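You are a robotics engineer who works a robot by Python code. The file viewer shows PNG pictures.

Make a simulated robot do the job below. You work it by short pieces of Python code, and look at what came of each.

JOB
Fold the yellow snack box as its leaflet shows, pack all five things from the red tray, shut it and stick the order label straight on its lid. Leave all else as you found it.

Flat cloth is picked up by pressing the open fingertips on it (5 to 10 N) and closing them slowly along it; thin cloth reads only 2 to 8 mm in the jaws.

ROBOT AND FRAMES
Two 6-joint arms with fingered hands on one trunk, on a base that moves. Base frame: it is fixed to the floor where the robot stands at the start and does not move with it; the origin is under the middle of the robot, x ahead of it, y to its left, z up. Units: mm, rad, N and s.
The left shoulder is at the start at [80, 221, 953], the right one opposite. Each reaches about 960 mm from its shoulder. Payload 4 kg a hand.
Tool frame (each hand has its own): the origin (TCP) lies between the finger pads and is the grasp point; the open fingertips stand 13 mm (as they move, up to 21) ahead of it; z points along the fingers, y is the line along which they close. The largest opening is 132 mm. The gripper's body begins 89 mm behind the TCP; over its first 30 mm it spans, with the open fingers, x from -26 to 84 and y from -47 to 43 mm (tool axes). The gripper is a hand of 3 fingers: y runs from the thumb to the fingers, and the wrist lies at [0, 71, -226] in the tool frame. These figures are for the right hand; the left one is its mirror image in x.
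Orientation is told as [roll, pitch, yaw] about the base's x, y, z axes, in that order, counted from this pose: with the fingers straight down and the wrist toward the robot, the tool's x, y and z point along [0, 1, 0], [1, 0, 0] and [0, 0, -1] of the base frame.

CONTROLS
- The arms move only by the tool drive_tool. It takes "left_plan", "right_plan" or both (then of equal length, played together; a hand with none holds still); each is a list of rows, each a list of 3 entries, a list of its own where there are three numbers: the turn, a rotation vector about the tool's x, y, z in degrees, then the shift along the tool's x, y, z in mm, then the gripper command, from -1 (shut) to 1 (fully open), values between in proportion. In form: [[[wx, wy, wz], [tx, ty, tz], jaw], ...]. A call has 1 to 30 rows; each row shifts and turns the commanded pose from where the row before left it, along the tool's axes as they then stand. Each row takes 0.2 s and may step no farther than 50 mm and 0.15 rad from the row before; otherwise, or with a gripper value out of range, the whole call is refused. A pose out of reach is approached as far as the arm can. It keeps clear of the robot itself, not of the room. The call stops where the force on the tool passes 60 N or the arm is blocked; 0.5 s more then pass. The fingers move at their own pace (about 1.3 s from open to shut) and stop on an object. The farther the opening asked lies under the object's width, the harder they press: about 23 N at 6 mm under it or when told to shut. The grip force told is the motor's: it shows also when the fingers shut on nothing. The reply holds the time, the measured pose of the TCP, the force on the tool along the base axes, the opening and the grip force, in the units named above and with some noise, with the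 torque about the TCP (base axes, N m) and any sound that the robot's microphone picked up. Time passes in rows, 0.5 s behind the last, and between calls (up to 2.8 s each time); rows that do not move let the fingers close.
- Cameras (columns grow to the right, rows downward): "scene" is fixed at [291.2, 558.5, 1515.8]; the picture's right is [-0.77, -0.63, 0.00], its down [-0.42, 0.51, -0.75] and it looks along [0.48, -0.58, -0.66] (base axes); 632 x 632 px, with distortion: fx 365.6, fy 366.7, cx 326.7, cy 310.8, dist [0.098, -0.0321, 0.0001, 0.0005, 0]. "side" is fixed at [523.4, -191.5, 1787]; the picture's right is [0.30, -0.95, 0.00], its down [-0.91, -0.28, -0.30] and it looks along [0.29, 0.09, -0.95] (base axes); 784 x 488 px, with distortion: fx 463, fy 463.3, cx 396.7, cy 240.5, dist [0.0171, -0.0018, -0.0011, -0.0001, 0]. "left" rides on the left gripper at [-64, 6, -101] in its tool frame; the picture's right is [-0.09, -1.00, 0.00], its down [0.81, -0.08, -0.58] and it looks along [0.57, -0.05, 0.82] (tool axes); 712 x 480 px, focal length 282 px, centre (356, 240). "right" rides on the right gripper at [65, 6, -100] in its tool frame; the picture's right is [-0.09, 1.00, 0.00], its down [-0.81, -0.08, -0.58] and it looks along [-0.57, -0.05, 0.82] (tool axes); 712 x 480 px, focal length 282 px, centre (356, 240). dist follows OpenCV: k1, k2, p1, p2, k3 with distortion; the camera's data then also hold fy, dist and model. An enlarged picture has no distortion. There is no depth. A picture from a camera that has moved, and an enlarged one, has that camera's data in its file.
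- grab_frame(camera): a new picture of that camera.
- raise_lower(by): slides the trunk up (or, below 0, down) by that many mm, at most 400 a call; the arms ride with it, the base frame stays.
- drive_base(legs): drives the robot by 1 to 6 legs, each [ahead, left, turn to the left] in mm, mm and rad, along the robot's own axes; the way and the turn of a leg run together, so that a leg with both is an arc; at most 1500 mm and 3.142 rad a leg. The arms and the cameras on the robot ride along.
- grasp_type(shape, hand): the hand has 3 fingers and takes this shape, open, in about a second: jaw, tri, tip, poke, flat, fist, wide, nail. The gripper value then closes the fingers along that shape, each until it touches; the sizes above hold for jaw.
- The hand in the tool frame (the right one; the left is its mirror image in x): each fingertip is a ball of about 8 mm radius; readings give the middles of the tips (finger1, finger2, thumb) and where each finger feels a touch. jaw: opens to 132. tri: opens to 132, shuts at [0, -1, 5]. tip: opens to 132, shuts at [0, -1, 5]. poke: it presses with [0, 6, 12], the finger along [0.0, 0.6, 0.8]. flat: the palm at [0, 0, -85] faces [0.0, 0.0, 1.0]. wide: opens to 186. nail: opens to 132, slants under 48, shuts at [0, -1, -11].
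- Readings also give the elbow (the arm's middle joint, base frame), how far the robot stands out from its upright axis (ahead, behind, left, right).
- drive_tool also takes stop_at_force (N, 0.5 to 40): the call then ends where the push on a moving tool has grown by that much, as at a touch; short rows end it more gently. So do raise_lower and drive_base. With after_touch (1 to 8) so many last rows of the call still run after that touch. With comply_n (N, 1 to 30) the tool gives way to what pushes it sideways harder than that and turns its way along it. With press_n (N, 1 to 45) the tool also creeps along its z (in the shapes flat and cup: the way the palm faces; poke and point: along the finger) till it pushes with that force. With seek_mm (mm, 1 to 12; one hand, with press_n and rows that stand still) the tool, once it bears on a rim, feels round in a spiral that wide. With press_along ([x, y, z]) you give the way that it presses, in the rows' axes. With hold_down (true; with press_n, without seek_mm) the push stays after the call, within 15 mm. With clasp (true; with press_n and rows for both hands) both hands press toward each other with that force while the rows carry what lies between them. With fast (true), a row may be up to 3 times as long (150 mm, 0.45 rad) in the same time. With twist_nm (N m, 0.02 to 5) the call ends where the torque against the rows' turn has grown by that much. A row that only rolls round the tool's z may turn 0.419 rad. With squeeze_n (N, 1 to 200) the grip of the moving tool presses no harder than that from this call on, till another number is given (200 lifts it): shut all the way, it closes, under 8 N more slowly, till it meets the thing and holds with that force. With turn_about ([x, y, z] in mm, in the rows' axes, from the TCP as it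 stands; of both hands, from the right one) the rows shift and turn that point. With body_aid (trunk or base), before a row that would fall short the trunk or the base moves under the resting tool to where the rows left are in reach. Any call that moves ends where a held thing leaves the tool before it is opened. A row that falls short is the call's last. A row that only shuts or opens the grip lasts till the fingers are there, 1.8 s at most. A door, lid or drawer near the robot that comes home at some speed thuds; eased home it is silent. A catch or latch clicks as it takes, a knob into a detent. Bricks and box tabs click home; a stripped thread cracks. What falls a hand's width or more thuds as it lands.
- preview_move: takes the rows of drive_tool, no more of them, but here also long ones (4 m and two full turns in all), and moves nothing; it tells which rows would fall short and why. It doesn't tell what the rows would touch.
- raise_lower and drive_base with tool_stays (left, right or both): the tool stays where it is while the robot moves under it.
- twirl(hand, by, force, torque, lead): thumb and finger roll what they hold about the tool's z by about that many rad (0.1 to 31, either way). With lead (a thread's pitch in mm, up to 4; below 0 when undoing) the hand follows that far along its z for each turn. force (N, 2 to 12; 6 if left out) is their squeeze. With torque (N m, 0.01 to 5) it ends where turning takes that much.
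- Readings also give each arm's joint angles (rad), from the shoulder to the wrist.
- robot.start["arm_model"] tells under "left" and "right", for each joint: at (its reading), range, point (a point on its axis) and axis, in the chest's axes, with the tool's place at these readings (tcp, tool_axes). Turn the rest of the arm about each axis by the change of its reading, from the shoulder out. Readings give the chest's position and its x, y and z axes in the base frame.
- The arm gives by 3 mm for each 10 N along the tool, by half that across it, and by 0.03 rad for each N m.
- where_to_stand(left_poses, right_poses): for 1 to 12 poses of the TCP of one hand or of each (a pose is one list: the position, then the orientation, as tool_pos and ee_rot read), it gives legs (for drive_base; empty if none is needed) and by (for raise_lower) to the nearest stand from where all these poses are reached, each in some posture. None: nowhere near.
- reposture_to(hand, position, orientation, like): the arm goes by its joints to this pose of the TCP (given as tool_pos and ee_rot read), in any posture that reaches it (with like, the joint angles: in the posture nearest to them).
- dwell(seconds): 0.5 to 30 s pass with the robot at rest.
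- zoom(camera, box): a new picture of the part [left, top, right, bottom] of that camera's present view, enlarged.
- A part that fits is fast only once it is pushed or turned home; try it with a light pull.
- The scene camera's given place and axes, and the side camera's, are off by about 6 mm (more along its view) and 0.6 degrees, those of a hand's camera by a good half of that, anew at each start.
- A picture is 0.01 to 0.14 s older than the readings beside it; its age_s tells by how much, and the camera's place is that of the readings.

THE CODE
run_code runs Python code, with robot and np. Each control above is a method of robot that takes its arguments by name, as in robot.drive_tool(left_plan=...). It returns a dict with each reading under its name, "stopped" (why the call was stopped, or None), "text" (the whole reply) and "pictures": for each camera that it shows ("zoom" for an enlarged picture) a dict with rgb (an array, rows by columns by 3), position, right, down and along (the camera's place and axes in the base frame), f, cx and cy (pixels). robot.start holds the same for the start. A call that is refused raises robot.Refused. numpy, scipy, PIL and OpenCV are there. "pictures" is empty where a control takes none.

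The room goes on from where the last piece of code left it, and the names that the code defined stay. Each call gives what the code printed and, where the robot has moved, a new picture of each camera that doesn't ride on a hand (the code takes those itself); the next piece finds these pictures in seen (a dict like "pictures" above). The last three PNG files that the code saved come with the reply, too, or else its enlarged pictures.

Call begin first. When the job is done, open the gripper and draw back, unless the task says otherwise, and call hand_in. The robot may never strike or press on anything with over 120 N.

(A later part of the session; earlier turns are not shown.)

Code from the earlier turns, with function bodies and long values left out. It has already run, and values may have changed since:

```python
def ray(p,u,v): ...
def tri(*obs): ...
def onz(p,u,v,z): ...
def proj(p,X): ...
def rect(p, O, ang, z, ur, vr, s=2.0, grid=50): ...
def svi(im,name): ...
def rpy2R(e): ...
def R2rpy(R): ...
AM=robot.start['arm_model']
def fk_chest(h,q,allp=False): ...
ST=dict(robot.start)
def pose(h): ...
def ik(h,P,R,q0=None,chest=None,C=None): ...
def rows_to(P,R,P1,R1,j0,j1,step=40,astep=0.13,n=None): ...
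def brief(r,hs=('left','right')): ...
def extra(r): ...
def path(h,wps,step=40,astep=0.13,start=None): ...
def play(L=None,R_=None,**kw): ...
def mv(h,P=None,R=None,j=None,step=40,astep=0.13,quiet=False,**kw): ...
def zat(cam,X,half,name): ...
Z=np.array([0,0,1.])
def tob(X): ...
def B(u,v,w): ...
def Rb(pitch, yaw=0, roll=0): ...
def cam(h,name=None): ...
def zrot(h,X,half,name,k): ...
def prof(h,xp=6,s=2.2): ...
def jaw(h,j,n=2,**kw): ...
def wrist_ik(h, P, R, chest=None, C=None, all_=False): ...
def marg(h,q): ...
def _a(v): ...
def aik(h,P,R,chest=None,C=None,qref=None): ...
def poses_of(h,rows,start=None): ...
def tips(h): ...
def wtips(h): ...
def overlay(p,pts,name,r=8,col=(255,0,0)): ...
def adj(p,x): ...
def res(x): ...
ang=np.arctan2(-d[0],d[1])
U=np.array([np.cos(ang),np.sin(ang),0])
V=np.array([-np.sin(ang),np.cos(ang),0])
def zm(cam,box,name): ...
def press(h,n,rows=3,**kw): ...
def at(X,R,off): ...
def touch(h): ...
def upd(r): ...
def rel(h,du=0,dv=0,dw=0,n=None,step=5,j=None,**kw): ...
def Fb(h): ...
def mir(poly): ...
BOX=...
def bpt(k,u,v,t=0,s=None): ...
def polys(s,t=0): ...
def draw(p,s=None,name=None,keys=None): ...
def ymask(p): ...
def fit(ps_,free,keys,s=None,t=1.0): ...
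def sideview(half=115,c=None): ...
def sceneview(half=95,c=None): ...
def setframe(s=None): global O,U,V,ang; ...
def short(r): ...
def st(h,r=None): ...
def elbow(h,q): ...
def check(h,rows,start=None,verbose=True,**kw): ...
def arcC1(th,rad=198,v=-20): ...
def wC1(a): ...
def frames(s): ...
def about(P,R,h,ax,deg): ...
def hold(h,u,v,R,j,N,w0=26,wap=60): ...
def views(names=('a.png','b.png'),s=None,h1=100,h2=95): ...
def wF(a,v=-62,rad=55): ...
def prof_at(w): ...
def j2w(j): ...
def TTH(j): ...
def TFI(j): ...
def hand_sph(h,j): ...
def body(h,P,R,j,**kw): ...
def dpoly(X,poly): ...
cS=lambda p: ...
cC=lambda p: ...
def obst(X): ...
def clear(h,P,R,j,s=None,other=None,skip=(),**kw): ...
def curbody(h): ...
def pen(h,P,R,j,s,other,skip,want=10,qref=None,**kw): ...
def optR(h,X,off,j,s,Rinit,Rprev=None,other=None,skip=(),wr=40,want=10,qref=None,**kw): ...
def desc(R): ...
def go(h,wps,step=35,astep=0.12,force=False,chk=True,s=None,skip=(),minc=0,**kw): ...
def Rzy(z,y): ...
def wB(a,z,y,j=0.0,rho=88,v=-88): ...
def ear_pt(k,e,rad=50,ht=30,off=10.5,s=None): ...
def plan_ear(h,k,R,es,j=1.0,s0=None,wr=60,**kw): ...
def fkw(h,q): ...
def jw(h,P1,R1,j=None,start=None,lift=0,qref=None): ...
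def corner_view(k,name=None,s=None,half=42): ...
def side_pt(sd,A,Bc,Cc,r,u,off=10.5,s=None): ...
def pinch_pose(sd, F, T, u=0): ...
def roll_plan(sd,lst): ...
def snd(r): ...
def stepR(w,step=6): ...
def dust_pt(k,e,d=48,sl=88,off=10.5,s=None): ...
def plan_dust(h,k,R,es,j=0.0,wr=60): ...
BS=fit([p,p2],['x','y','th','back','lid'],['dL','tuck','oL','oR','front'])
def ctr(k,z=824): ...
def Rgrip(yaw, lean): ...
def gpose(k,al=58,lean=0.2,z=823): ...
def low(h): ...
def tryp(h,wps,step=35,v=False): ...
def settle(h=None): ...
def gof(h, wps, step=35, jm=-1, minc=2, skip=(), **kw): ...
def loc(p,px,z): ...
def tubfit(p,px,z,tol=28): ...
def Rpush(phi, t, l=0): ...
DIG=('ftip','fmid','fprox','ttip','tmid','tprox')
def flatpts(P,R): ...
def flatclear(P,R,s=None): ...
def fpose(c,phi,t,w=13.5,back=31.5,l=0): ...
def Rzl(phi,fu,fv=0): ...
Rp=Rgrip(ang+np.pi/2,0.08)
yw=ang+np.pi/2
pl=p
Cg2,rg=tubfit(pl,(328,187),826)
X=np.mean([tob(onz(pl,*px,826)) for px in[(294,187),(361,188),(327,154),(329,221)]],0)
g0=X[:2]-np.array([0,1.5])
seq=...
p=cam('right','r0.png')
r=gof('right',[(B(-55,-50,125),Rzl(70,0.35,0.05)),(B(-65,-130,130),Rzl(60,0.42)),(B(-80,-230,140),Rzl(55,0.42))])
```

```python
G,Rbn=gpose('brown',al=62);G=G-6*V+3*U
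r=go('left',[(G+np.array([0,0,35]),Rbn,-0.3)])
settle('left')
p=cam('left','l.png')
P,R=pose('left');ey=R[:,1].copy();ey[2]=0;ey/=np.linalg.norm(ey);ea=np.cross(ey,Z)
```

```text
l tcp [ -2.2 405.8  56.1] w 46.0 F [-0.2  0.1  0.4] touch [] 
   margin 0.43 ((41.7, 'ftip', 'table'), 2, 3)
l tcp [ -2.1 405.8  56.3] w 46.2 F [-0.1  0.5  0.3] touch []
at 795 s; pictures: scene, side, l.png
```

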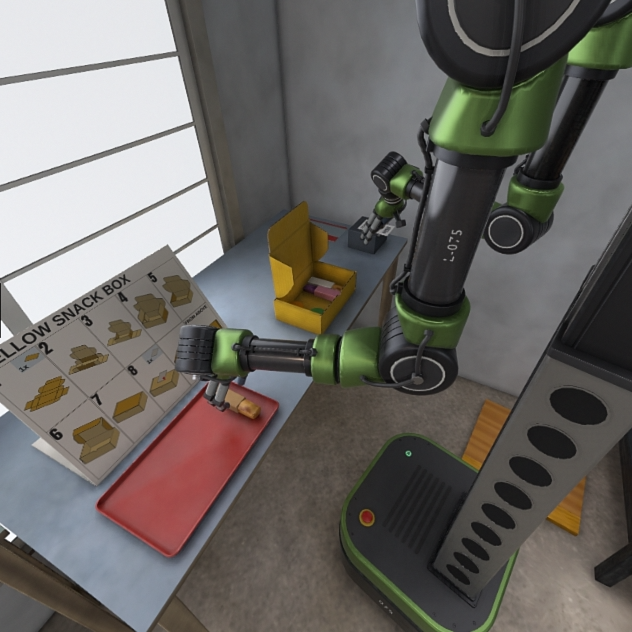

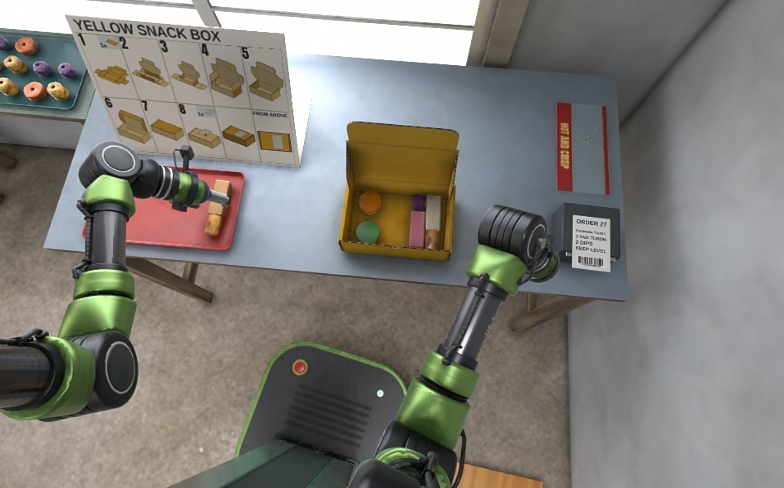

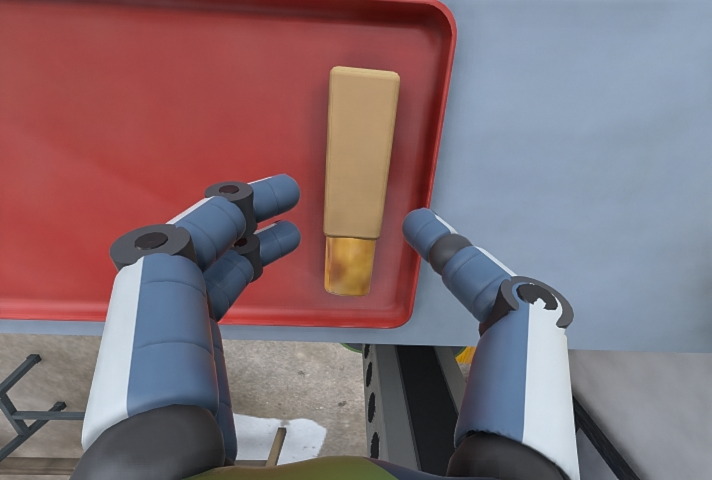

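```python
L={}
for nm,px,z in [('fl',(330,68),822),('fr',(400,73),822),('nl',(324,235),822),('nr',(380,238),822),('end',(347,295),820),('rim',(428,200),812)]:
    L[nm]=loc(p,px,z);print(nm,L[nm])
yc=(L['nl'][1]+L['nr'][1])/2*0.75+(L['fl'][1]+L['fr'][1])/2*0.25;af=(L['fl'][0]+L['fr'][0])/2
T=P+ey*yc+ea*(af-63);print(yc,af)
r=mv('left',np.r_[T[:2],840],None,-0.3,step=6,quiet=True);settle('left')
r=mv('left',np.r_[T[:2],823],None,-0.3,step=2.5,stop_at_force=2,quiet=True);st('left',r);d=T-pose('left')[0];print('off',d@ea,d@ey)
r=jaw('left',-0.47,2,squeeze_n=10);st('left',r)
r=jaw('left',-1,3);st('left',r);gz=pose('left')[0][2]
r=rel('left',dw=40,step=8);st('left',r)
settle('left')
p=cam('left','l.png')
```

```text
fl [64.5 16.1]
fr [ 65.5 -15.9]
nl [-17.7  15.1]
nr [-16.9 -17. ]
end [-58.8  -1.2]
rim [  5.1 -43.3]
-0.6875 65.0
l tcp [  1.5 404.7  40. ] w 46.2 F [ 0.3  0.2 -0.5] touch [] 
l tcp [  1.7 402.8  20.5] w 46.2 F [-0.1 -0.5  1. ] touch [None, [-10.4, 434.5, 3.1], None] 
off -1.8624807943293404 2.137609221506017
l tcp [  0.8 404.2  19.5] w 33.5 F [ 0.  -0.7  1.6] touch [None, [-11.2, 430.2, 2.1], None] 
l tcp [  0.8 404.5  19.5] w 28.7 F [0.7 0.6 1.2] touch [[14.2, 420.5, 17.3], [-8.7, 423.3, 9.1], [0.5, 388.4, 15.1]] 
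l tcp [  0.1 405.1  59.7] w 28.1 F [-0.2 -0.5 -0.5] touch [[13.4, 421.6, 58.0], [-9.2, 422.4, 53.6], [0.7, 389.0, 55.7]] 
l tcp [  0.5 405.3  59.8] w 28.1 F [-0.4  0.1 -0.7] touch [[14.3, 422.3, 57.3], [-9.0, 423.1, 52.1], [0.2, 389.4, 55.5]]
at 803 s; pictures: scene, side, l.png
```

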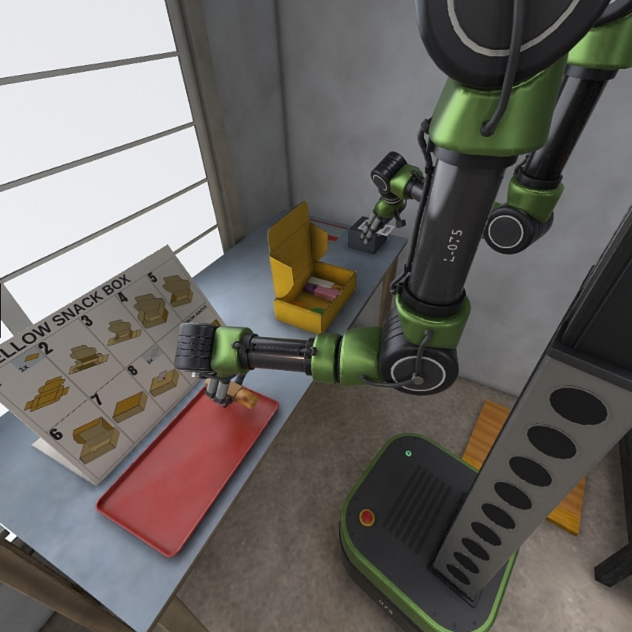

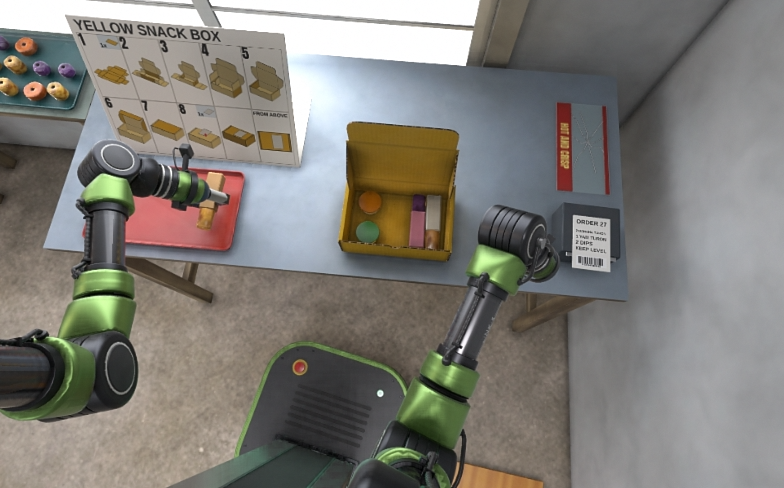

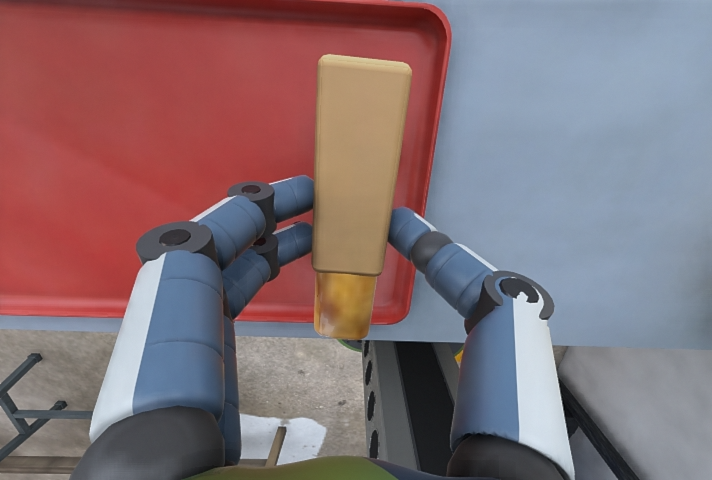

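```python
r=rel('left',dw=-32,step=6,stop_at_force=2)
r=rel('left',dw=-12,step=1.5,stop_at_force=1.5);st('left',r)
r=jaw('left',-0.42,3);z0=tob(pose('left')[0])[2]
r=rel('left',dw=3.6,n=2);settle('left');print(tob(pose('left')[0])[2]-z0)
r=jaw('left',-0.5,2);r=jaw('left',-1,3);st('left',r);gw=tob(pose('left')[0])[2]
r=rel('left',dw=40,step=8);settle('left')
p=cam('left','l.png')
P,R=pose('left');ey=R[:,1].copy();ey[2]=0;ey/=np.linalg.norm(ey);ea=np.cross(ey,Z);print(gw)
```

```text
l tcp [  0.8 403.3  20.6] w 28.1 F [ 0.3 -0.7  0. ] touch [[14.7, 419.7, 19.0], [-8.9, 420.6, 12.1], [0.9, 386.9, 16.6]] stopped in row 8 (left hand): the force on the tool changed by as much
l tcp [  2.  403.4  24.1] w 37.3 F [-0.1 -0.3  0.6] touch [] 
3.7000000000000455
l tcp [  1.9 403.3  23.8] w 31.4 F [-0.  -0.1 -0.5] touch [[15.3, 419.0, 21.2], [-7.6, 419.5, 16.2], [1.9, 387.7, 20.9]] 
l tcp [  1.3 403.2  63.1] w 30.7 F [ 0.8 -0.2  0.5] touch [[14.2, 420.1, 60.6], [-7.5, 419.6, 55.8], [0.7, 386.3, 60.2]] 
23.799999999999955
at 814 s; pictures: scene, side, l.png
```

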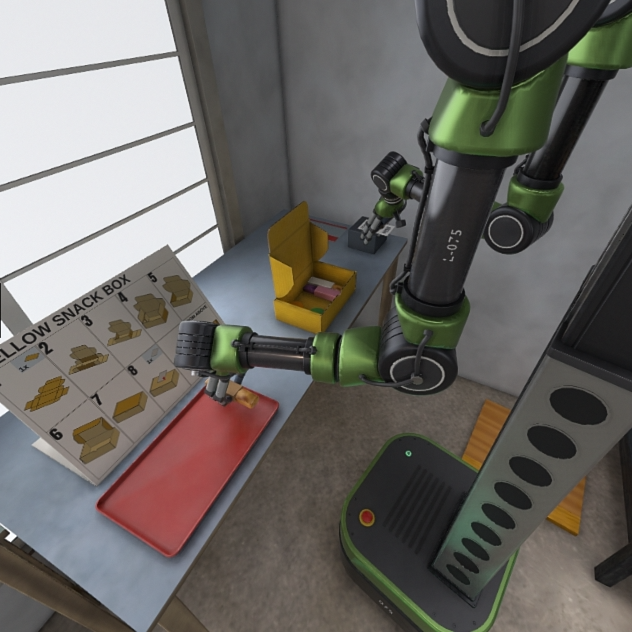

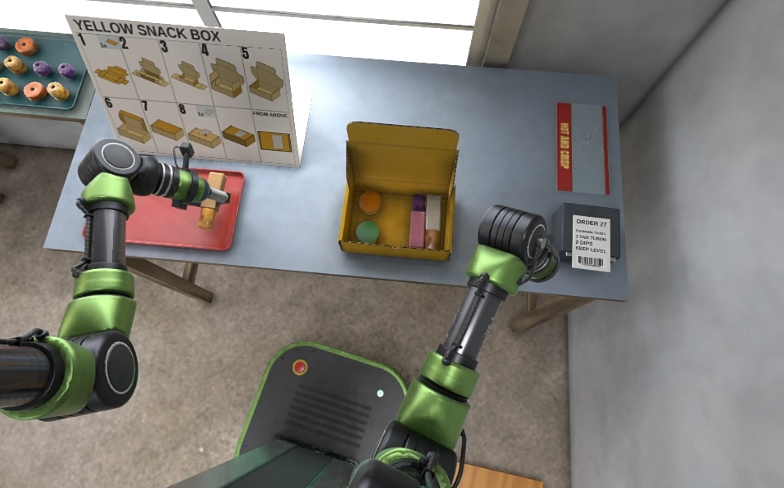

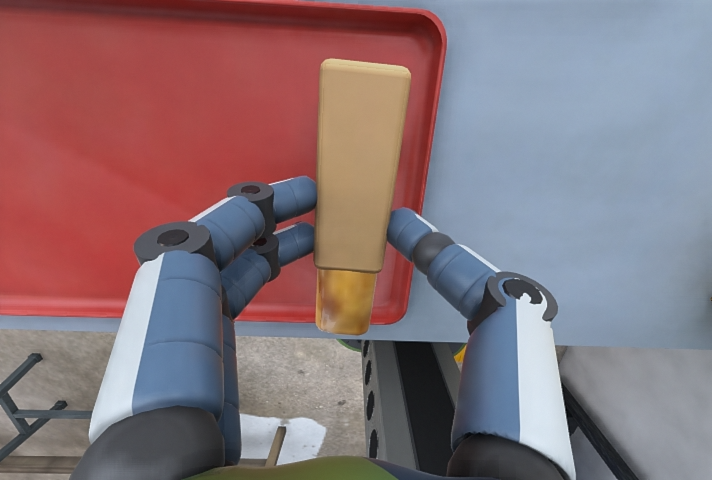

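```python
for nm,px in [('far',(366,62)),('near',(343,334))]: print(nm,loc(p,px,P[2]-2))
Rp=Rgrip(yw,0.2)
r=go('left',[(B(0,385,100),None,-1),(B(-10,320,115),Rgrip(yw,0.17)),(B(-80,200,130),),(B(-80,30,130),),(B(-30,11,125),Rp),(B(0,11,115),Rp)],step=28)
settle('left')
r=go('left',[(B(1,11,95),Rp),(B(2,11,55),)],step=12)
settle('left')
p=cam('left','l.png')
for nm,px,w in []: pass
```

```text
far [61.1  3.2]
near [-61.    2.6]
l tcp [  0.3  12.6 119.4] w 30.5 F [ 0.1  0.2 -1.2] touch [[13.9, 29.3, 116.9], [-9.4, 28.6, 112.0], [0.9, -4.2, 116.3]] 
   margin 0.39 ((12.7, 'cam', 'tuck'), 20, 21)
l tcp [ -0.3  12.3 119.5] w 30.5 F [ 0.5 -0.1 -0.2] touch [[11.9, 29.8, 117.3], [-9.9, 27.7, 112.8], [0.2, -4.9, 116.8]] 
l tcp [ 3.9 10.7 53.3] w 30.5 F [ 0.7 -0.1 -0.8] touch [[15.9, 27.5, 50.5], [-6.7, 27.1, 46.0], [4.5, -6.9, 50.2]] 
   margin 0.88 ((8.9, 'cam', 'lid'), 6, 7)
l tcp [ 3.7 10.9 53.2] w 29.9 F [ 0.2 -0.5 -0.1] touch [[16.4, 26.8, 50.5], [-6.3, 27.1, 46.2], [4.2, -6.7, 49.2]]
at 822 s; pictures: scene, side, l.png
```

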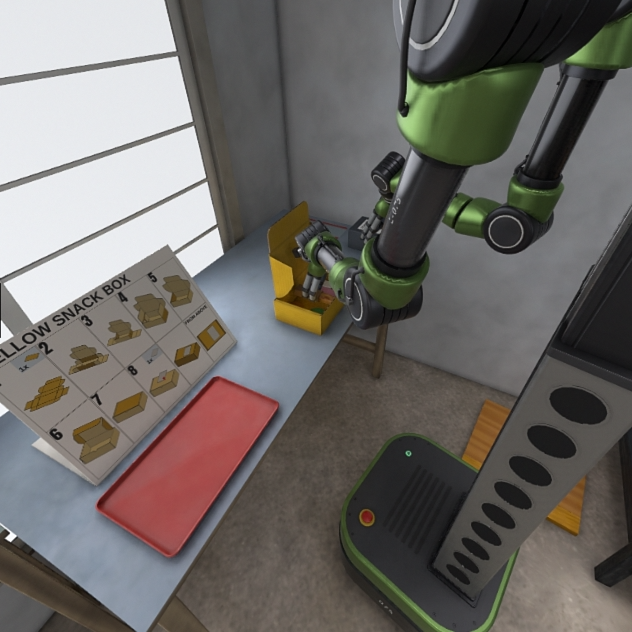

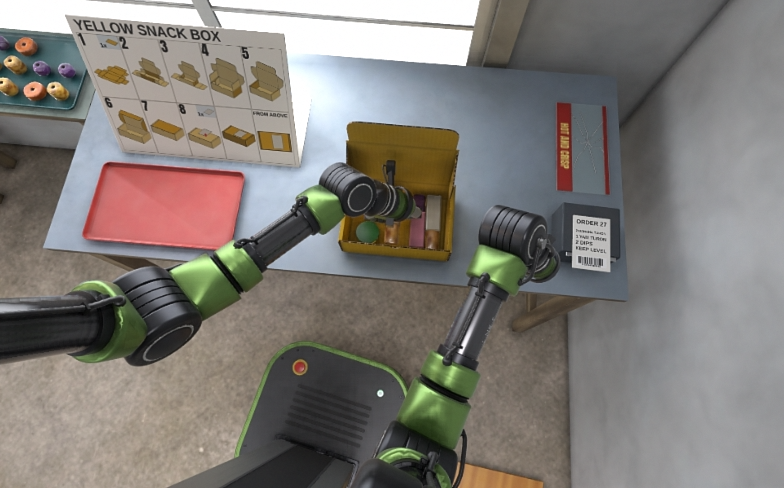

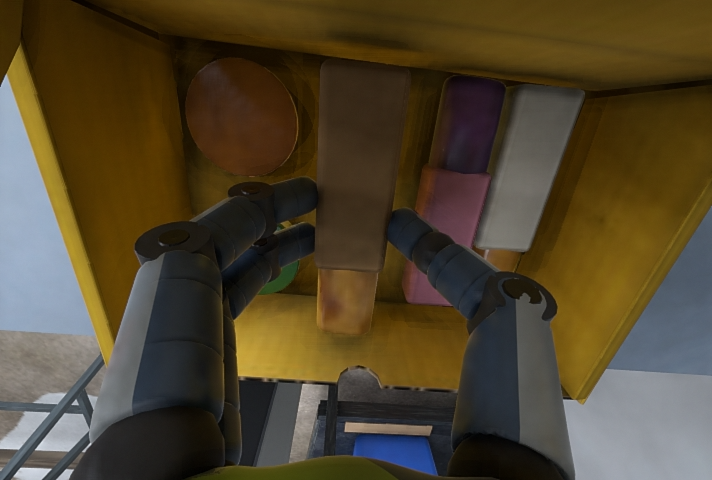

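```python
r=rel('left',du=0.5,dv=0.5,dw=-18,step=5,stop_at_force=1.5);st('left',r)
r=rel('left',dw=-12,step=1.2,stop_at_force=1.2);st('left',r)
settle('left')
p=cam('left','l.png')
```

```text
l tcp [ 3.2 10.7 36.6] w 29.9 F [-0.1 -0.8 -1.1] touch [[15.8, 26.3, 33.9], [-6.5, 27.0, 29.6], [4.4, -5.6, 32.6]] 
l tcp [ 3.6 10.8 25.4] w 29.9 F [-1.  -0.7 -0.5] touch [[15.7, 27.8, 22.9], [-6.1, 26.4, 18.0], [4.4, -5.8, 21.3]] stopped in row 10 (left hand): the force on the tool changed by as muc
l tcp [ 3.7 10.8 25.5] w 29.9 F [-0.2  0.6 -0.1] touch [[16.1, 27.2, 23.0], [-6.2, 26.1, 18.7], [4.3, -6.0, 21.5]]
at 827 s; pictures: scene, side, l.png
```

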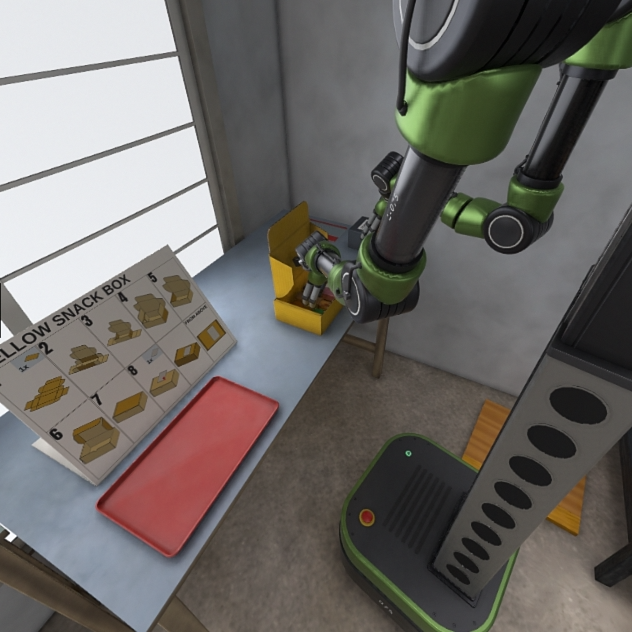

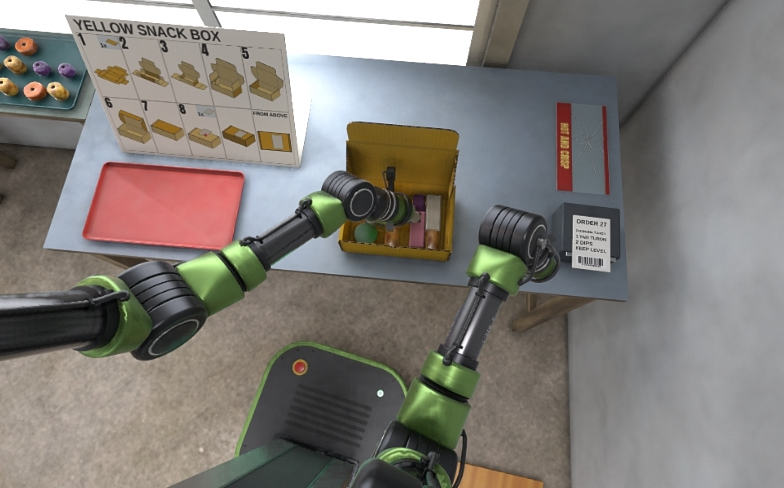

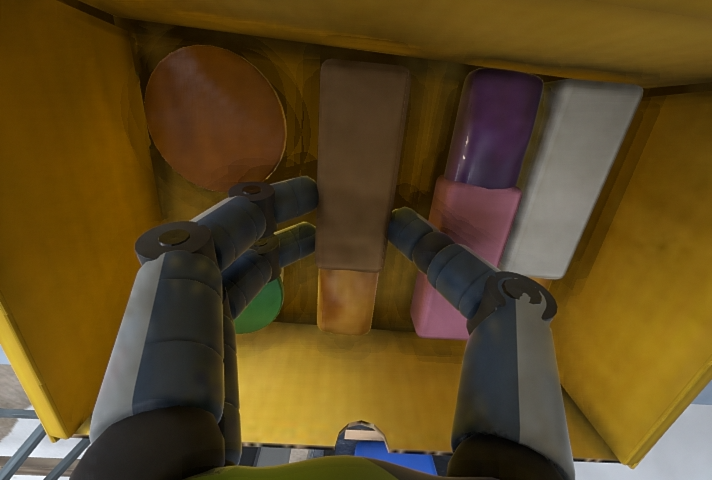

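```python
r=jaw('left',-0.45,3);st('left',r)
r=rel('left',dw=28,step=5);st('left',r)
r=go('left',[(B(-2,8,80),None,None),(B(-12,4,125),None,0.6)],step=20,force=True) if 0 else go('left',[(B(-2,8,80),None,None),(B(-12,4,125),None,None)],step=20)
r=jaw('left',0.3,3);settle()
p=cam('left','l2.png');pl=p
r=go('left',[(B(-75,30,130),Rgrip(yw,0.15),0.0),(B(-75,200,130),),(B(-20,330,125),Rgrip(yw,0.15))])
p1,p2=views(('a.png','b.png'))
```

```text
l tcp [ 3.7 10.7 25.8] w 35.6 F [-0.2 -0.4  0.6] touch [] 
l tcp [ 3.7 11.  53.6] w 36.8 F [1.2 0.5 0. ] touch [] 
l tcp [-13.2   5.  125. ] w 36.8 F [ 0.3  0.  -0.7] touch [] 
   margin 0.81 ((10.2, 'cam', 'lid'), 0, 5)
l tcp [-16.6 333.5 125.5] w 65.7 F [ 0.2  0.8 -0.2] touch [] 
   margin 0.43 ((42.9, 'ftip', 'front'), 0, 12)
at 836 s; pictures: scene, side, l2.png, a.png, b.png
```

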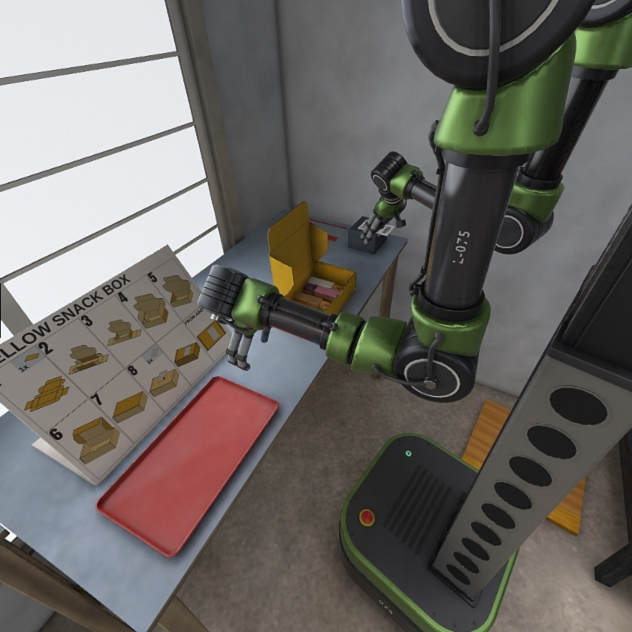

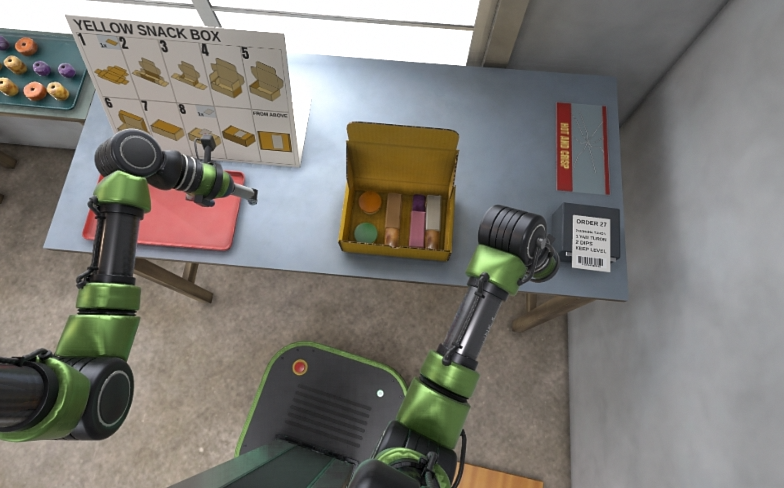

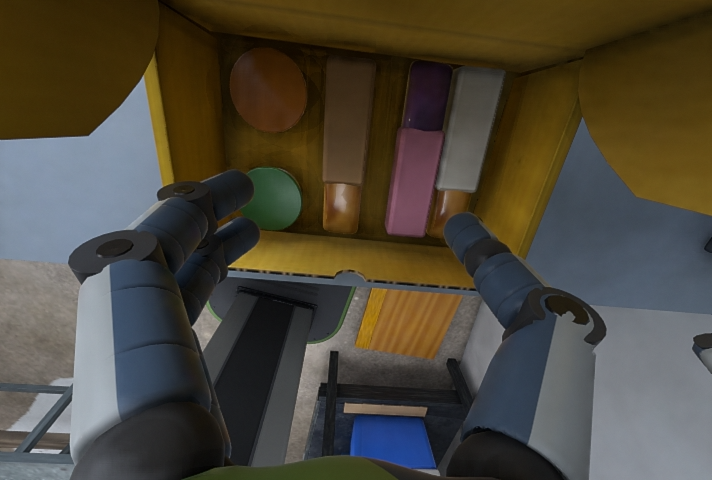

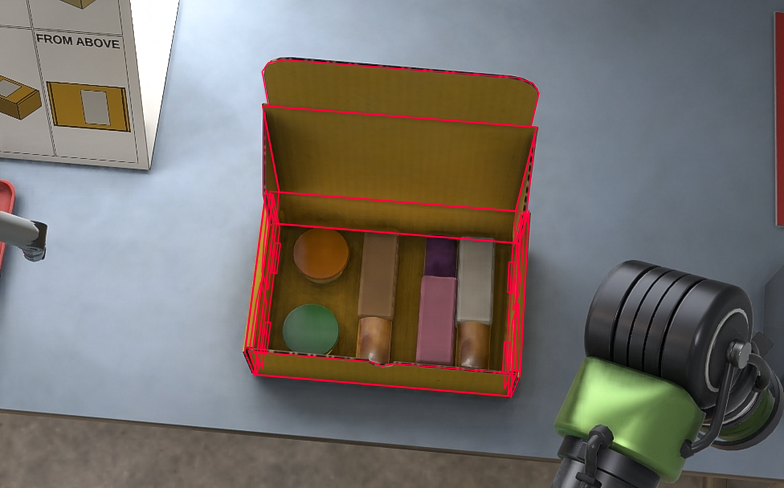

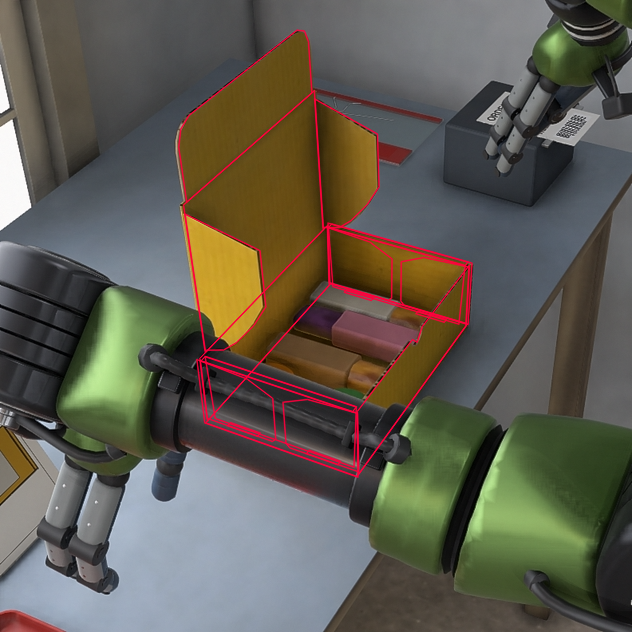

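```python
pz=zat('side',B(0,0,20),42,'z1.png')
for nm,px,w in [('g near',(272,231),25),('g far',(268,167),25),('g r',(302,200),25),('o l',(230,82),25),('o far',(265,47),25),('brown near',(340,234),22),('pink near',(406,236),23),('brown far',(352,58),24),('white r far',(505,70),23),('white r near',(474,190),23),('front',(340,236),3),('left',(224,150),3),('right',(503,120),3)]:
    print(nm,tob(onz(pl,*px,801+w)).round(1))
print(BOX['dL'][3],BOX['tuck'][3],BOX['lid'][3],BOX['front'][3]);print(BOX['dL'][:3],BOX['tuck'][:3],BOX['lid'][:3],BOX['back'][:3],BOX['front'][:3])
```

```text
g near [-60.   65.7  25. ]
g far [-9.4 67.5 25. ]
g r [-32.   42.2  25. ]
o l [43.2 90.7 25. ]
o far [64.8 67.4 25. ]
brown near [-58.8  11.   22. ]
pink near [-55.2 -43.4  23. ]
brown far [64.7 12.6 24. ]
white r far [ 68.3 -88.4  23. ]
white r near [-12.1 -89.4  23. ]
front [-68.7  10.9   3. ]
left [ -3.6 107.5   3. ]
right [  39.4 -106.4    3. ]
[(147, 104), (152, 122), (163, 135), (185, 153), (207, 166), (260, 166), (280, 104)] [(288, -99.5), (288, 99.5), (335, 99.5), (347, 94), (352.5, 82), (352.5, -82), (347, -94), (335, -99.5)] [(144.5, -104), (144.5, 104), (288, 104), (288, -104)] [(-74, -112.5), (-74, 112.5), (-144, 112.5), (-144, 10), (-134, 0), (-144, -10), (-144, -112.5)]
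('lid', (0, 104), (1, 0)) ('lid', (288, 0), (0, -1)) ('back', (144.5, 0), (0, -1)) ('base', (74, 0), (0, -1)) ('base', (-74, 0), (0, 1))
at 836 s; pictures: z1.png
```

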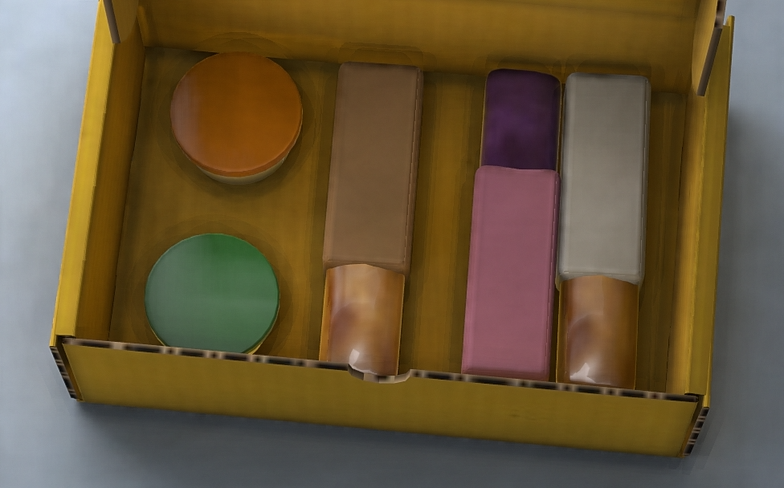

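```python
def S(**k): s=dict(BS);s.update(k);return s
def tuckpose(h,th,al=62,d=46,v=-35,sg=1,lid=None,back=0,j=-0.95):
    s=S(tuck=th,lid=BS['lid'] if lid is None else lid);Rk,t=frames(s)['tuck']
    td=Rk[:,0];vv=Rk[:,1];nin=Rk[:,2];a=np.radians(al)
    z=np.sin(a)*vv*(1 if h=='right' else -1)-np.cos(a)*td;y=-sg*nin;R=np.c_[np.cross(y,z),y,z]
    X=bpt('tuck',288+d,v,0,s)
    return X-R@np.array([0,-0.5,4.5])-back*z,R,s
print(frames(BS)['tuck'][0].round(2))
for h,v in(('right',-35),('left',35)):
  for sg in (1,-1):
    print(h,sg);q=None
    for th in (0,25,50,75,100):
        P,R,s=tuckpose(h,th,v=v,sg=sg);q=aik(h,P,R)
        print('  ',th,tob(P).round(0),None if q is None else (q.round(2),round(marg(h,q),2),elbow(h,q).round(0)),clear(h,P,R,-0.95,s,skip=(('ttip','tuck'),('ftip','tuck')))[:3])
```

```text
[[ 0.03 -0.22 -0.98]
 [ 0.01  0.98 -0.22]
 [ 1.    0.    0.03]]
right 1
   0 [ 80. -39. 264.] None [(8.6, 'tmid', 'tuck'), (18.6, 'fmid', 'tuck'), (24.4, 'tprox', 'tuck')]
   25 [ 60. -39. 260.] (array([ 0.13,  0.56,  0.  ,  0.99,  0.69, -2.26, -0.7 ]), -0.26, array([ 309., -250., -295.])) [(8.6, 'tmid', 'tuck'), (18.7, 'fmid', 'tuck'), (24.4, 'tprox', 'tuck')]
   50 [ 43. -39. 248.] (array([ 0.17,  0.35,  0.  ,  1.3 ,  0.69, -2.04, -0.98]), -0.03, array([ 238., -249., -339.])) [(8.6, 'tmid', 'tuck'), (18.6, 'fmid', 'tuck'), (24.4, 'tprox', 'tuck')]
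   75 [ 32. -39. 230.] (array([ 0.22,  0.19,  0.  ,  1.38,  0.76, -1.72, -1.34]), 0.29, array([ 185., -245., -360.])) [(8.6, 'tmid', 'tuck'), (13.4, 'tprox', 'dR'), (18.6, 'fmid', 'tuck')]
   100 [ 31. -39. 209.] (array([ 0.26,  0.14,  0.  ,  1.27,  0.96, -1.38, -1.8 ]), 0.63, array([ 164., -244., -366.])) [(-2.1, 'tprox', 'dR'), (8.6, 'tmid', 'tuck'), (17.1, 'palm', 'dR')]
right -1
   0 [ 79. -39. 264.] (array([ 0.17,  0.35,  0.  ,  1.29,  1.13, -1.26,  3.05]), -0.05, array([ 239., -249., -339.])) [(8.6, 'tmid', 'tuck'), (18.7, 'fmid', 'tuck'), (24.4, 'tprox', 'tuck')]
   25 [ 59. -39. 259.] (array([ 0.22,  0.2 ,  0.  ,  1.38,  1.48, -1.18,  2.56]), 0.44, array([ 186., -245., -360.])) [(8.6, 'tmid', 'tuck'), (18.7, 'fmid', 'tuck'), (24.4, 'tprox', 'tuck')]
   50 [ 42. -39. 247.] (array([ 0.26,  0.14,  0.  ,  1.27, -1.27,  1.3 , -1.17]), 0.71, array([ 164., -244., -366.])) [(8.6, 'tmid', 'tuck'), (18.6, 'fmid', 'tuck'), (24.4, 'tprox', 'tuck')]
   75 [ 32. -39. 229.] (array([ 0.26,  0.22,  0.  ,  0.93, -1.01,  1.63, -1.73]), 0.37, array([ 193., -252., -357.])) [(2.5, 'fprox', 'dR'), (8.6, 'tmid', 'tuck'), (17.8, 'fmid', 'dR')]
   100 [ 31. -39. 208.] None [(-11.0, 'fprox', 'dR'), (8.6, 'tmid', 'tuck'), (16.9, 'palm', 'dR')]
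left 1
   0 [ 80.  39. 264.] (array([-0.06,  0.45,  0.  ,  1.12,  1.18, -2.04,  0.18]), -0.03, array([ 276.,  208., -320.])) [(8.6, 'tmid', 'tuck'), (18.6, 'fmid', 'tuck'), (24.4, 'tprox', 'tuck')]
   25 [ 60.  39. 260.] (array([-0.1 ,  0.25,  0.  ,  1.48,  0.96, -1.88, -0.06]), 0.13, array([ 206.,  208., -354.])) [(8.6, 'tmid', 'tuck'), (18.6, 'fmid', 'tuck'), (24.4, 'tprox', 'tuck')]
   50 [ 43.  39. 248.] (array([-0.16,  0.06,  0.  ,  1.68,  0.76, -1.6 , -0.35]), 0.41, array([ 138.,  211., -371.])) [(8.6, 'tmid', 'tuck'), (18.6, 'fmid', 'tuck'), (24.4, 'tprox', 'tuck')]
   75 [ 32.  39. 230.] (array([-0.22, -0.09,  0.  ,  1.71,  0.64, -1.17, -0.65]), 0.83, array([  84.,  220., -376.])) [(8.6, 'tmid', 'tuck'), (11.6, 'tprox', 'dL'), (18.6, 'fmid', 'tuck')]
   100 [ 31.  39. 209.] (array([-0.27, -0.14,  0.  ,  1.58,  0.68, -0.67, -1.04]), 0.99, array([  62.,  225., -376.])) [(-3.0, 'tprox', 'dL'), (8.6, 'tmid', 'tuck'), (18.6, 'fmid', 'tuck')]
left -1
   0 [ 79.  39. 264.] (array([-0.16,  0.06,  0.  ,  1.67,  0.67, -0.71, -2.6 ]), 0.41, array([ 139.,  211., -371.])) [(8.6, 'tmid', 'tuck'), (18.6, 'fmid', 'tuck'), (24.4, 'tprox', 'tuck')]
   25 [ 59.  39. 259.] (array([-0.22, -0.08,  0.  ,  1.71,  1.17, -0.34,  2.92]), 0.08, array([  84.,  219., -376.])) [(8.6, 'tmid', 'tuck'), (18.7, 'fmid', 'tuck'), (24.4, 'tprox', 'tuck')]
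   50 [ 42.  39. 247.] (array([-0.27, -0.14,  0.  ,  1.58, -0.66,  0.47, -1.81]), 0.98, array([  62.,  225., -376.])) [(8.6, 'tmid', 'tuck'), (18.7, 'fmid', 'tuck'), (24.4, 'tprox', 'tuck')]
   75 [ 32.  39. 229.] (array([-0.27, -0.09,  0.  ,  1.3 , -0.44,  0.98, -2.36]), 0.64, array([  83.,  219., -376.])) [(0.7, 'fprox', 'dL'), (8.6, 'tmid', 'tuck'), (14.1, 'fmid', 'dL')]
   100 [ 31.  39. 208.] (array([-0.24,  0.12,  0.  ,  0.81, -0.52,  1.55, -2.74]), 0.27, array([ 158.,  201., -367.])) [(-7.3, 'fprox', 'dL'), (8.6, 'tmid', 'tuck'), (15.5, 'fmid', 'dL')]
at 836 s; pictures: none, as the robot has not moved
```

```python
ch=np.array(ST['chest position']);print(ch)
for dz in (0,50):
 for al in (58,62,66):
  for v in (20,5,-10):
    ms=[];cs=[]
    for th in (0,50,100):
        P,R,s=tuckpose('left',th,al=al,v=v,d=47);kw=dict(chest=ch+[0,0,dz]);q=aik('left',P,R,**kw)
        ms.append(None if q is None else round(marg('left',q),2))
        cs.append(clear('left',P,R,-0.95,s,skip=(('ttip','tuck'),('ftip','tuck'),('tmid','tuck')),**kw)[0])
    print(dz,al,v,ms,cs[0],cs[2])
```

```text
[ 337.6  -14.  1524.3]
0 58 20 [-0.01, 0.45, 0.99] (18.6, 'fmid', 'tuck') (10.6, 'tprox', 'dL')
0 58 5 [0.01, 0.47, 1.01] (12.7, 'palm', 'tuck') (7.8, 'palm', 'dL')
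0 58 -10 [0.04, 0.49, 1.03] (6.6, 'palm', 'tuck') (5.4, 'palm', 'dL')
0 62 20 [-0.0, 0.44, 1.0] (15.8, 'palm', 'tuck') (5.0, 'tprox', 'dL')
0 62 5 [0.03, 0.46, 1.02] (7.5, 'palm', 'tuck') (2.5, 'palm', 'dL')
0 62 -10 [0.05, 0.48, 1.04] (1.2, 'palm', 'tuck') (-1.6, 'palm', 'dL')
0 66 20 [0.01, 0.42, 1.02] (12.6, 'palm', 'tuck') (-0.6, 'tprox', 'dL')
0 66 5 [0.04, 0.45, 1.04] (2.6, 'palm', 'tuck') (-2.0, 'palm', 'dL')
0 66 -10 [0.07, 0.47, 1.06] (-4.6, 'palm', 'tuck') (-8.1, 'palm', 'dL')
50 58 20 [0.06, 0.56, 1.05] (18.6, 'fmid', 'tuck') (10.6, 'tprox', 'dL')
50 58 5 [0.09, 0.58, 1.07] (12.7, 'palm', 'tuck') (7.8, 'palm', 'dL')
50 58 -10 [0.11, 0.61, 1.08] (6.6, 'palm', 'tuck') (5.4, 'palm', 'dL')
50 62 20 [0.07, 0.54, 1.07] (15.8, 'palm', 'tuck') (5.0, 'tprox', 'dL')
50 62 5 [0.1, 0.57, 1.09] (7.5, 'palm', 'tuck') (2.5, 'palm', 'dL')
50 62 -10 [0.13, 0.59, 1.07] (1.2, 'palm', 'tuck') (-1.6, 'palm', 'dL')
50 66 20 [0.08, 0.52, 1.09] (12.6, 'palm', 'tuck') (-0.6, 'tprox', 'dL')
50 66 5 [0.11, 0.55, 1.08] (2.6, 'palm', 'tuck') (-2.0, 'palm', 'dL')
50 66 -10 [0.13, 0.58, 1.06] (-4.6, 'palm', 'tuck') (-8.1, 'palm', 'dL')
at 836 s; pictures: none, as the robot has not moved
```

```python
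r=upd(robot.raise_lower(by=55));print(ST['chest position'],ST.get('trunk travel left (down, up)'))
TP=lambda th,back=0,lid=None: tuckpose('left',th,al=60,v=17,d=46,back=back,lid=lid)[:2]
for b in (0,30,60,90):
    P,R=TP(0,b);q=aik('left',P,R);print(b,tob(P).round(0),q.round(2),round(marg('left',q),2),clear('left',P,R,-0.5)[:3])
```

```text
[338.5, -13.8, 1578.4] [-832.0, 8.0]
0 [ 80.  21. 264.] [-0.1   0.51  0.    0.89  1.1  -1.93  0.03] 0.08 [(15.1, 'palm', 'tuck'), (15.3, 'ttip', 'tuck'), (15.5, 'ftip', 'tuck')]
30 [ 81.  47. 279.] [-0.05  0.47  0.    1.01  1.11 -2.    0.08] 0.0 [(15.3, 'ttip', 'tuck'), (15.5, 'ftip', 'tuck'), (22.9, 'tmid', 'tuck')]
60 [ 81.  73. 294.] [-0.01  0.44  0.    1.1   1.12 -2.07  0.12] -0.07 [(15.5, 'ftip', 'tuck'), (17.6, 'ttip', 'tuck'), (26.8, 'tmid', 'tuck')]
90 [ 82.  99. 309.] [ 0.04  0.41  0.    1.17  1.14 -2.14  0.15] -0.13 [(23.9, 'ftip', 'tuck'), (28.3, 'ttip', 'tuck'), (40.2, 'tmid', 'tuck')]
at 837 s; pictures: scene, side
```

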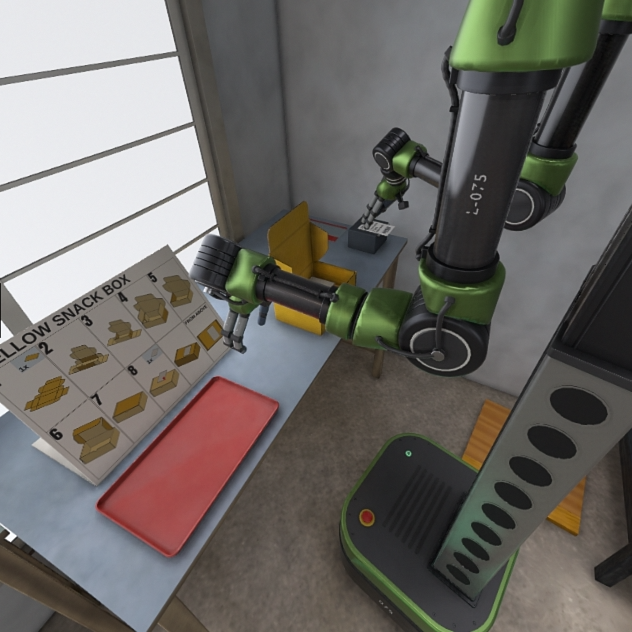

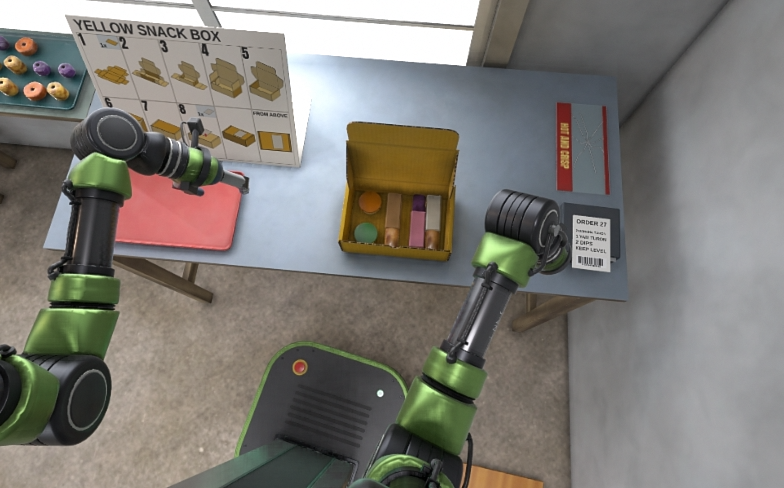

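```python
P0,R0_=TP(0)
def Rt_(th): return TP(th)[1]
for dw,dv,th in [(50,10,20),(35,5,14),(20,3,8),(0,0,4)]:
    P=P0+dw*Z+dv*V;R=Rt_(th);q=aik('left',P,R);print(dw,tob(P).round(0),q.round(2),round(marg('left',q),2),clear('left',P,R,-0.3)[:3])
A1=(P0+55*Z+10*V,Rt_(22),-0.3)
wps=[(B(-10,300,250),None,-0.3)]
wps+=jw('left',B(20,130,330),Rt_(35),-0.3,start=(B(-10,300,250),pose('left')[1]))+[A1]
tryp('left',wps,v=True)
```

```text
50 [ 80.  31. 314.] [-0.11  0.33  0.    1.37  0.98 -1.91  0.01] 0.1 [(26.6, 'ttip', 'tuck'), (35.2, 'tmid', 'tuck'), (36.6, 'ftip', 'tuck')]
35 [ 80.  26. 299.] [-0.11  0.38  0.    1.25  1.02 -1.91  0.03] 0.09 [(22.4, 'ttip', 'tuck'), (26.2, 'ftip', 'tuck'), (31.0, 'tmid', 'tuck')]
20 [ 80.  24. 284.] [-0.1   0.42  0.    1.11  1.06 -1.92  0.04] 0.08 [(21.8, 'ttip', 'tuck'), (23.2, 'ftip', 'tuck'), (29.1, 'tmid', 'tuck')]
0 [ 80.  21. 264.] [-0.11  0.47  0.    0.97  1.07 -1.91  0.01] 0.1 [(15.1, 'palm', 'tuck'), (21.6, 'ttip', 'tuck'), (21.7, 'ftip', 'tuck')]
Traceback (most recent call last):
  File "code162", line 7, in <module>
    wps+=jw('left',B(20,130,330),Rt_(35),-0.3,start=(B(-10,300,250),pose('left')[1]))+[A1]
         ~~^^^^^^^^^^^^^^^^^^^^^^^^^^^^^^^^^^^^^^^^^^^^^^^^^^^^^^^^^^^^^^^^^^^^^^^^^^
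  File "code58", line 5, in jw
    q0=np.array(ST[h+'_joint angles']) if start is None else aik(h,*start[:2])
                                                             ~~~^^^^^^^^^^^^^^
  File "code20", line 15, in aik
    q=np.zeros(7);q[0]=az*np.sign(ax[0][2]);q[1]=a1-A1;q[3]=a1+g-A2-q[1]
                                                 ~~^~~
ValueError: setting an array element with a sequence. The requested array has an inhomogeneous shape after 1 dimensions. The detected shape was (3,) + inhomogeneous part.
at 837 s; pictures: none, as the robot has not moved
```

```python
_m=AM['left'];_p=np.array(_m['point'])
A1=_a(_p[3]-_p[1])-_m['at'][1]
for h in AM: print(aik(h,*pose(h)).round(2),ST[h+'_joint angles'])
import types,dis
used={}
def gl(code):
    o={i.argval for i in dis.get_instructions(code) if i.opname=='LOAD_GLOBAL'}
    for c in code.co_consts:
        if isinstance(c,types.CodeType): o|=gl(c)
    return o
G_=globals()
for n,f in list(G_.items()):
    if isinstance(f,types.FunctionType) and f.__globals__ is G_:
        for g in gl(f.__code__):
            if g in G_ and not isinstance(G_[g],(types.ModuleType,types.FunctionType,type)): used.setdefault(g,[]).append(n)
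for g,v in used.items(): print(g,type(G_[g]).__name__,v[:5])
```

```text
[ 0.27 -0.18  0.    1.86  0.71 -1.59  1.5 ] [0.278, -0.182, 0.0, 1.868, 0.709, -1.587, 1.497]
[ 0.15 -0.08  0.    1.8  -0.54 -1.56 -1.25] [0.152, -0.079, 0.0, 1.806, -0.534, -1.56, -1.253]
CAL dict ['zm', 'cS', 'cC']
robot Robot ['zm', 'play', 'zat', 'cam', 'press']
R0 ndarray ['rpy2R', 'R2rpy', 'Rb', 'Rgrip', 'Rpush']
AM dict ['fk_chest', 'ik', 'wrist_ik', 'marg']
BS dict ['S', 'bpt', 'draw', 'fit', 'sideview']
ST dict ['upd', 'pose', 'ik', 'brief', 'prof']
JI list ['ik', 'marg']
JAW dict ['path', 'play', 'press', 'rel', 'f']
seen dict ['zat']
O ndarray ['tob', 'B']
V ndarray ['tob', 'B', 'rel', 'Fb', 'desc']
U ndarray ['tob', 'B', 'rel', 'Fb', 'sideview']
Z ndarray ['B', 'rel', 'Rzy', 'jw', 'Rzl']
ang float64 ['Rb', 'setframe', 'Rpush', 'Rzl']
A1 float64 ['aik']
Rz0 dict ['aik']
WR ndarray ['aik', 'body', 'pen']
A2 float64 ['aik']
L1 float64 ['aik']
L2 float64 ['aik']
pl dict ['res']
p1 dict ['res']
p2 dict ['res']
wt float64 ['res']
pS dict ['res']
names list ['res']
pts dict ['res']
pC dict ['res']
BOX dict ['polys', 'fit', '_frames', 'clear', 'pen']
THJ ndarray ['wC1', 'wF']
PW ndarray ['prof_at']
PT ndarray ['prof_at']
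LTR ndarray ['obst']
DSP list ['obst']
LBR ndarray ['obst']
LAB list ['obst']
LBL ndarray ['obst']
TD float ['obst']
TN ndarray ['obst']
pB dict ['ctr']
pA dict ['ctr']
IT dict ['ctr']
AX dict ['gpose']
ea ndarray ['loc']
P ndarray ['loc']
ey ndarray ['loc']
FT ndarray ['fpose']
at 837 s; pictures: none, as the robot has not moved
```

```python
Pt0,Rt0=TP(0)
app=(Pt0+55*Z+10*V,Rt_(22),-0.3)
wps=[(B(-10,300,250),None,-0.3)]
wps+=jw('left',B(20,130,335),Rt_(35),-0.3,start=(B(-10,300,250),pose('left')[1]))+[app]
tryp('left',wps,v=True)
```

```text
0 [-15. 322. 203.] [ 0.24 -0.17  0.    1.92  0.7  -1.62  1.57] [  53.  215. -376.] (164.6, 'tprox', 'dL')
2 [-10. 300. 250.] [ 0.17 -0.14  0.    2.03  0.7  -1.68  1.71] [  64.  218. -376.] (160.8, 'tprox', 'tuck')
4 [  4. 291. 252.] [ 0.16 -0.12  0.    2.01  0.72 -1.71  1.52] [  70.  220. -376.] (154.3, 'tprox', 'tuck')
6 [ 18. 279. 256.] [ 0.15 -0.1   0.    1.99  0.73 -1.74  1.33] [  77.  221. -377.] (147.7, 'tprox', 'tuck')
8 [ 29. 263. 261.] [ 0.14 -0.09  0.    1.97  0.75 -1.77  1.15] [  83.  221. -376.] (138.3, 'ttip', 'dL')
10 [ 38. 246. 268.] [ 0.12 -0.07  0.    1.95  0.77 -1.8   0.96] [  89.  222. -376.] (124.6, 'ttip', 'tuck')
12 [ 44. 226. 276.] [ 0.11 -0.05  0.    1.93  0.79 -1.84  0.77] [  95.  223. -376.] (109.0, 'ttip', 'tuck')
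14 [ 47. 206. 285.] [ 0.1  -0.04  0.    1.91  0.81 -1.87  0.58] [ 102.  223. -376.] (95.0, 'ttip', 'tuck')
16 [ 45. 185. 296.] [ 0.09 -0.02  0.    1.89  0.83 -1.9   0.39] [ 108.  224. -375.] (84.7, 'ttip', 'tuck')
18 [ 41. 165. 308.] [ 0.08 -0.    0.    1.88  0.85 -1.93  0.2 ] [ 114.  224. -375.] (75.5, 'ftip', 'tuck')
20 [ 32. 146. 321.] [ 0.07  0.01  0.    1.86  0.87 -1.96  0.01] [ 120.  224. -374.] (69.7, 'ftip', 'tuck')
22 [ 20. 130. 335.] [ 0.06  0.03  0.    1.84  0.88 -1.99 -0.18] [ 127.  224. -373.] (71.9, 'ftip', 'tuck')
24 [ 50.  80. 327.] [-0.04  0.17  0.    1.64  0.92 -1.95 -0.07] [ 178.  217. -363.] (40.2, 'ftip', 'tuck')
26 [ 80.  31. 319.] [-0.11  0.32  0.    1.4   0.97 -1.9  -0.  ] [ 232.  204. -343.] (28.7, 'ttip', 'tuck')
27 marg 0.01 elbow 227 (28.7, 'ttip', 'tuck', 26) every row is in reach
at 837 s; pictures: scene, side
```

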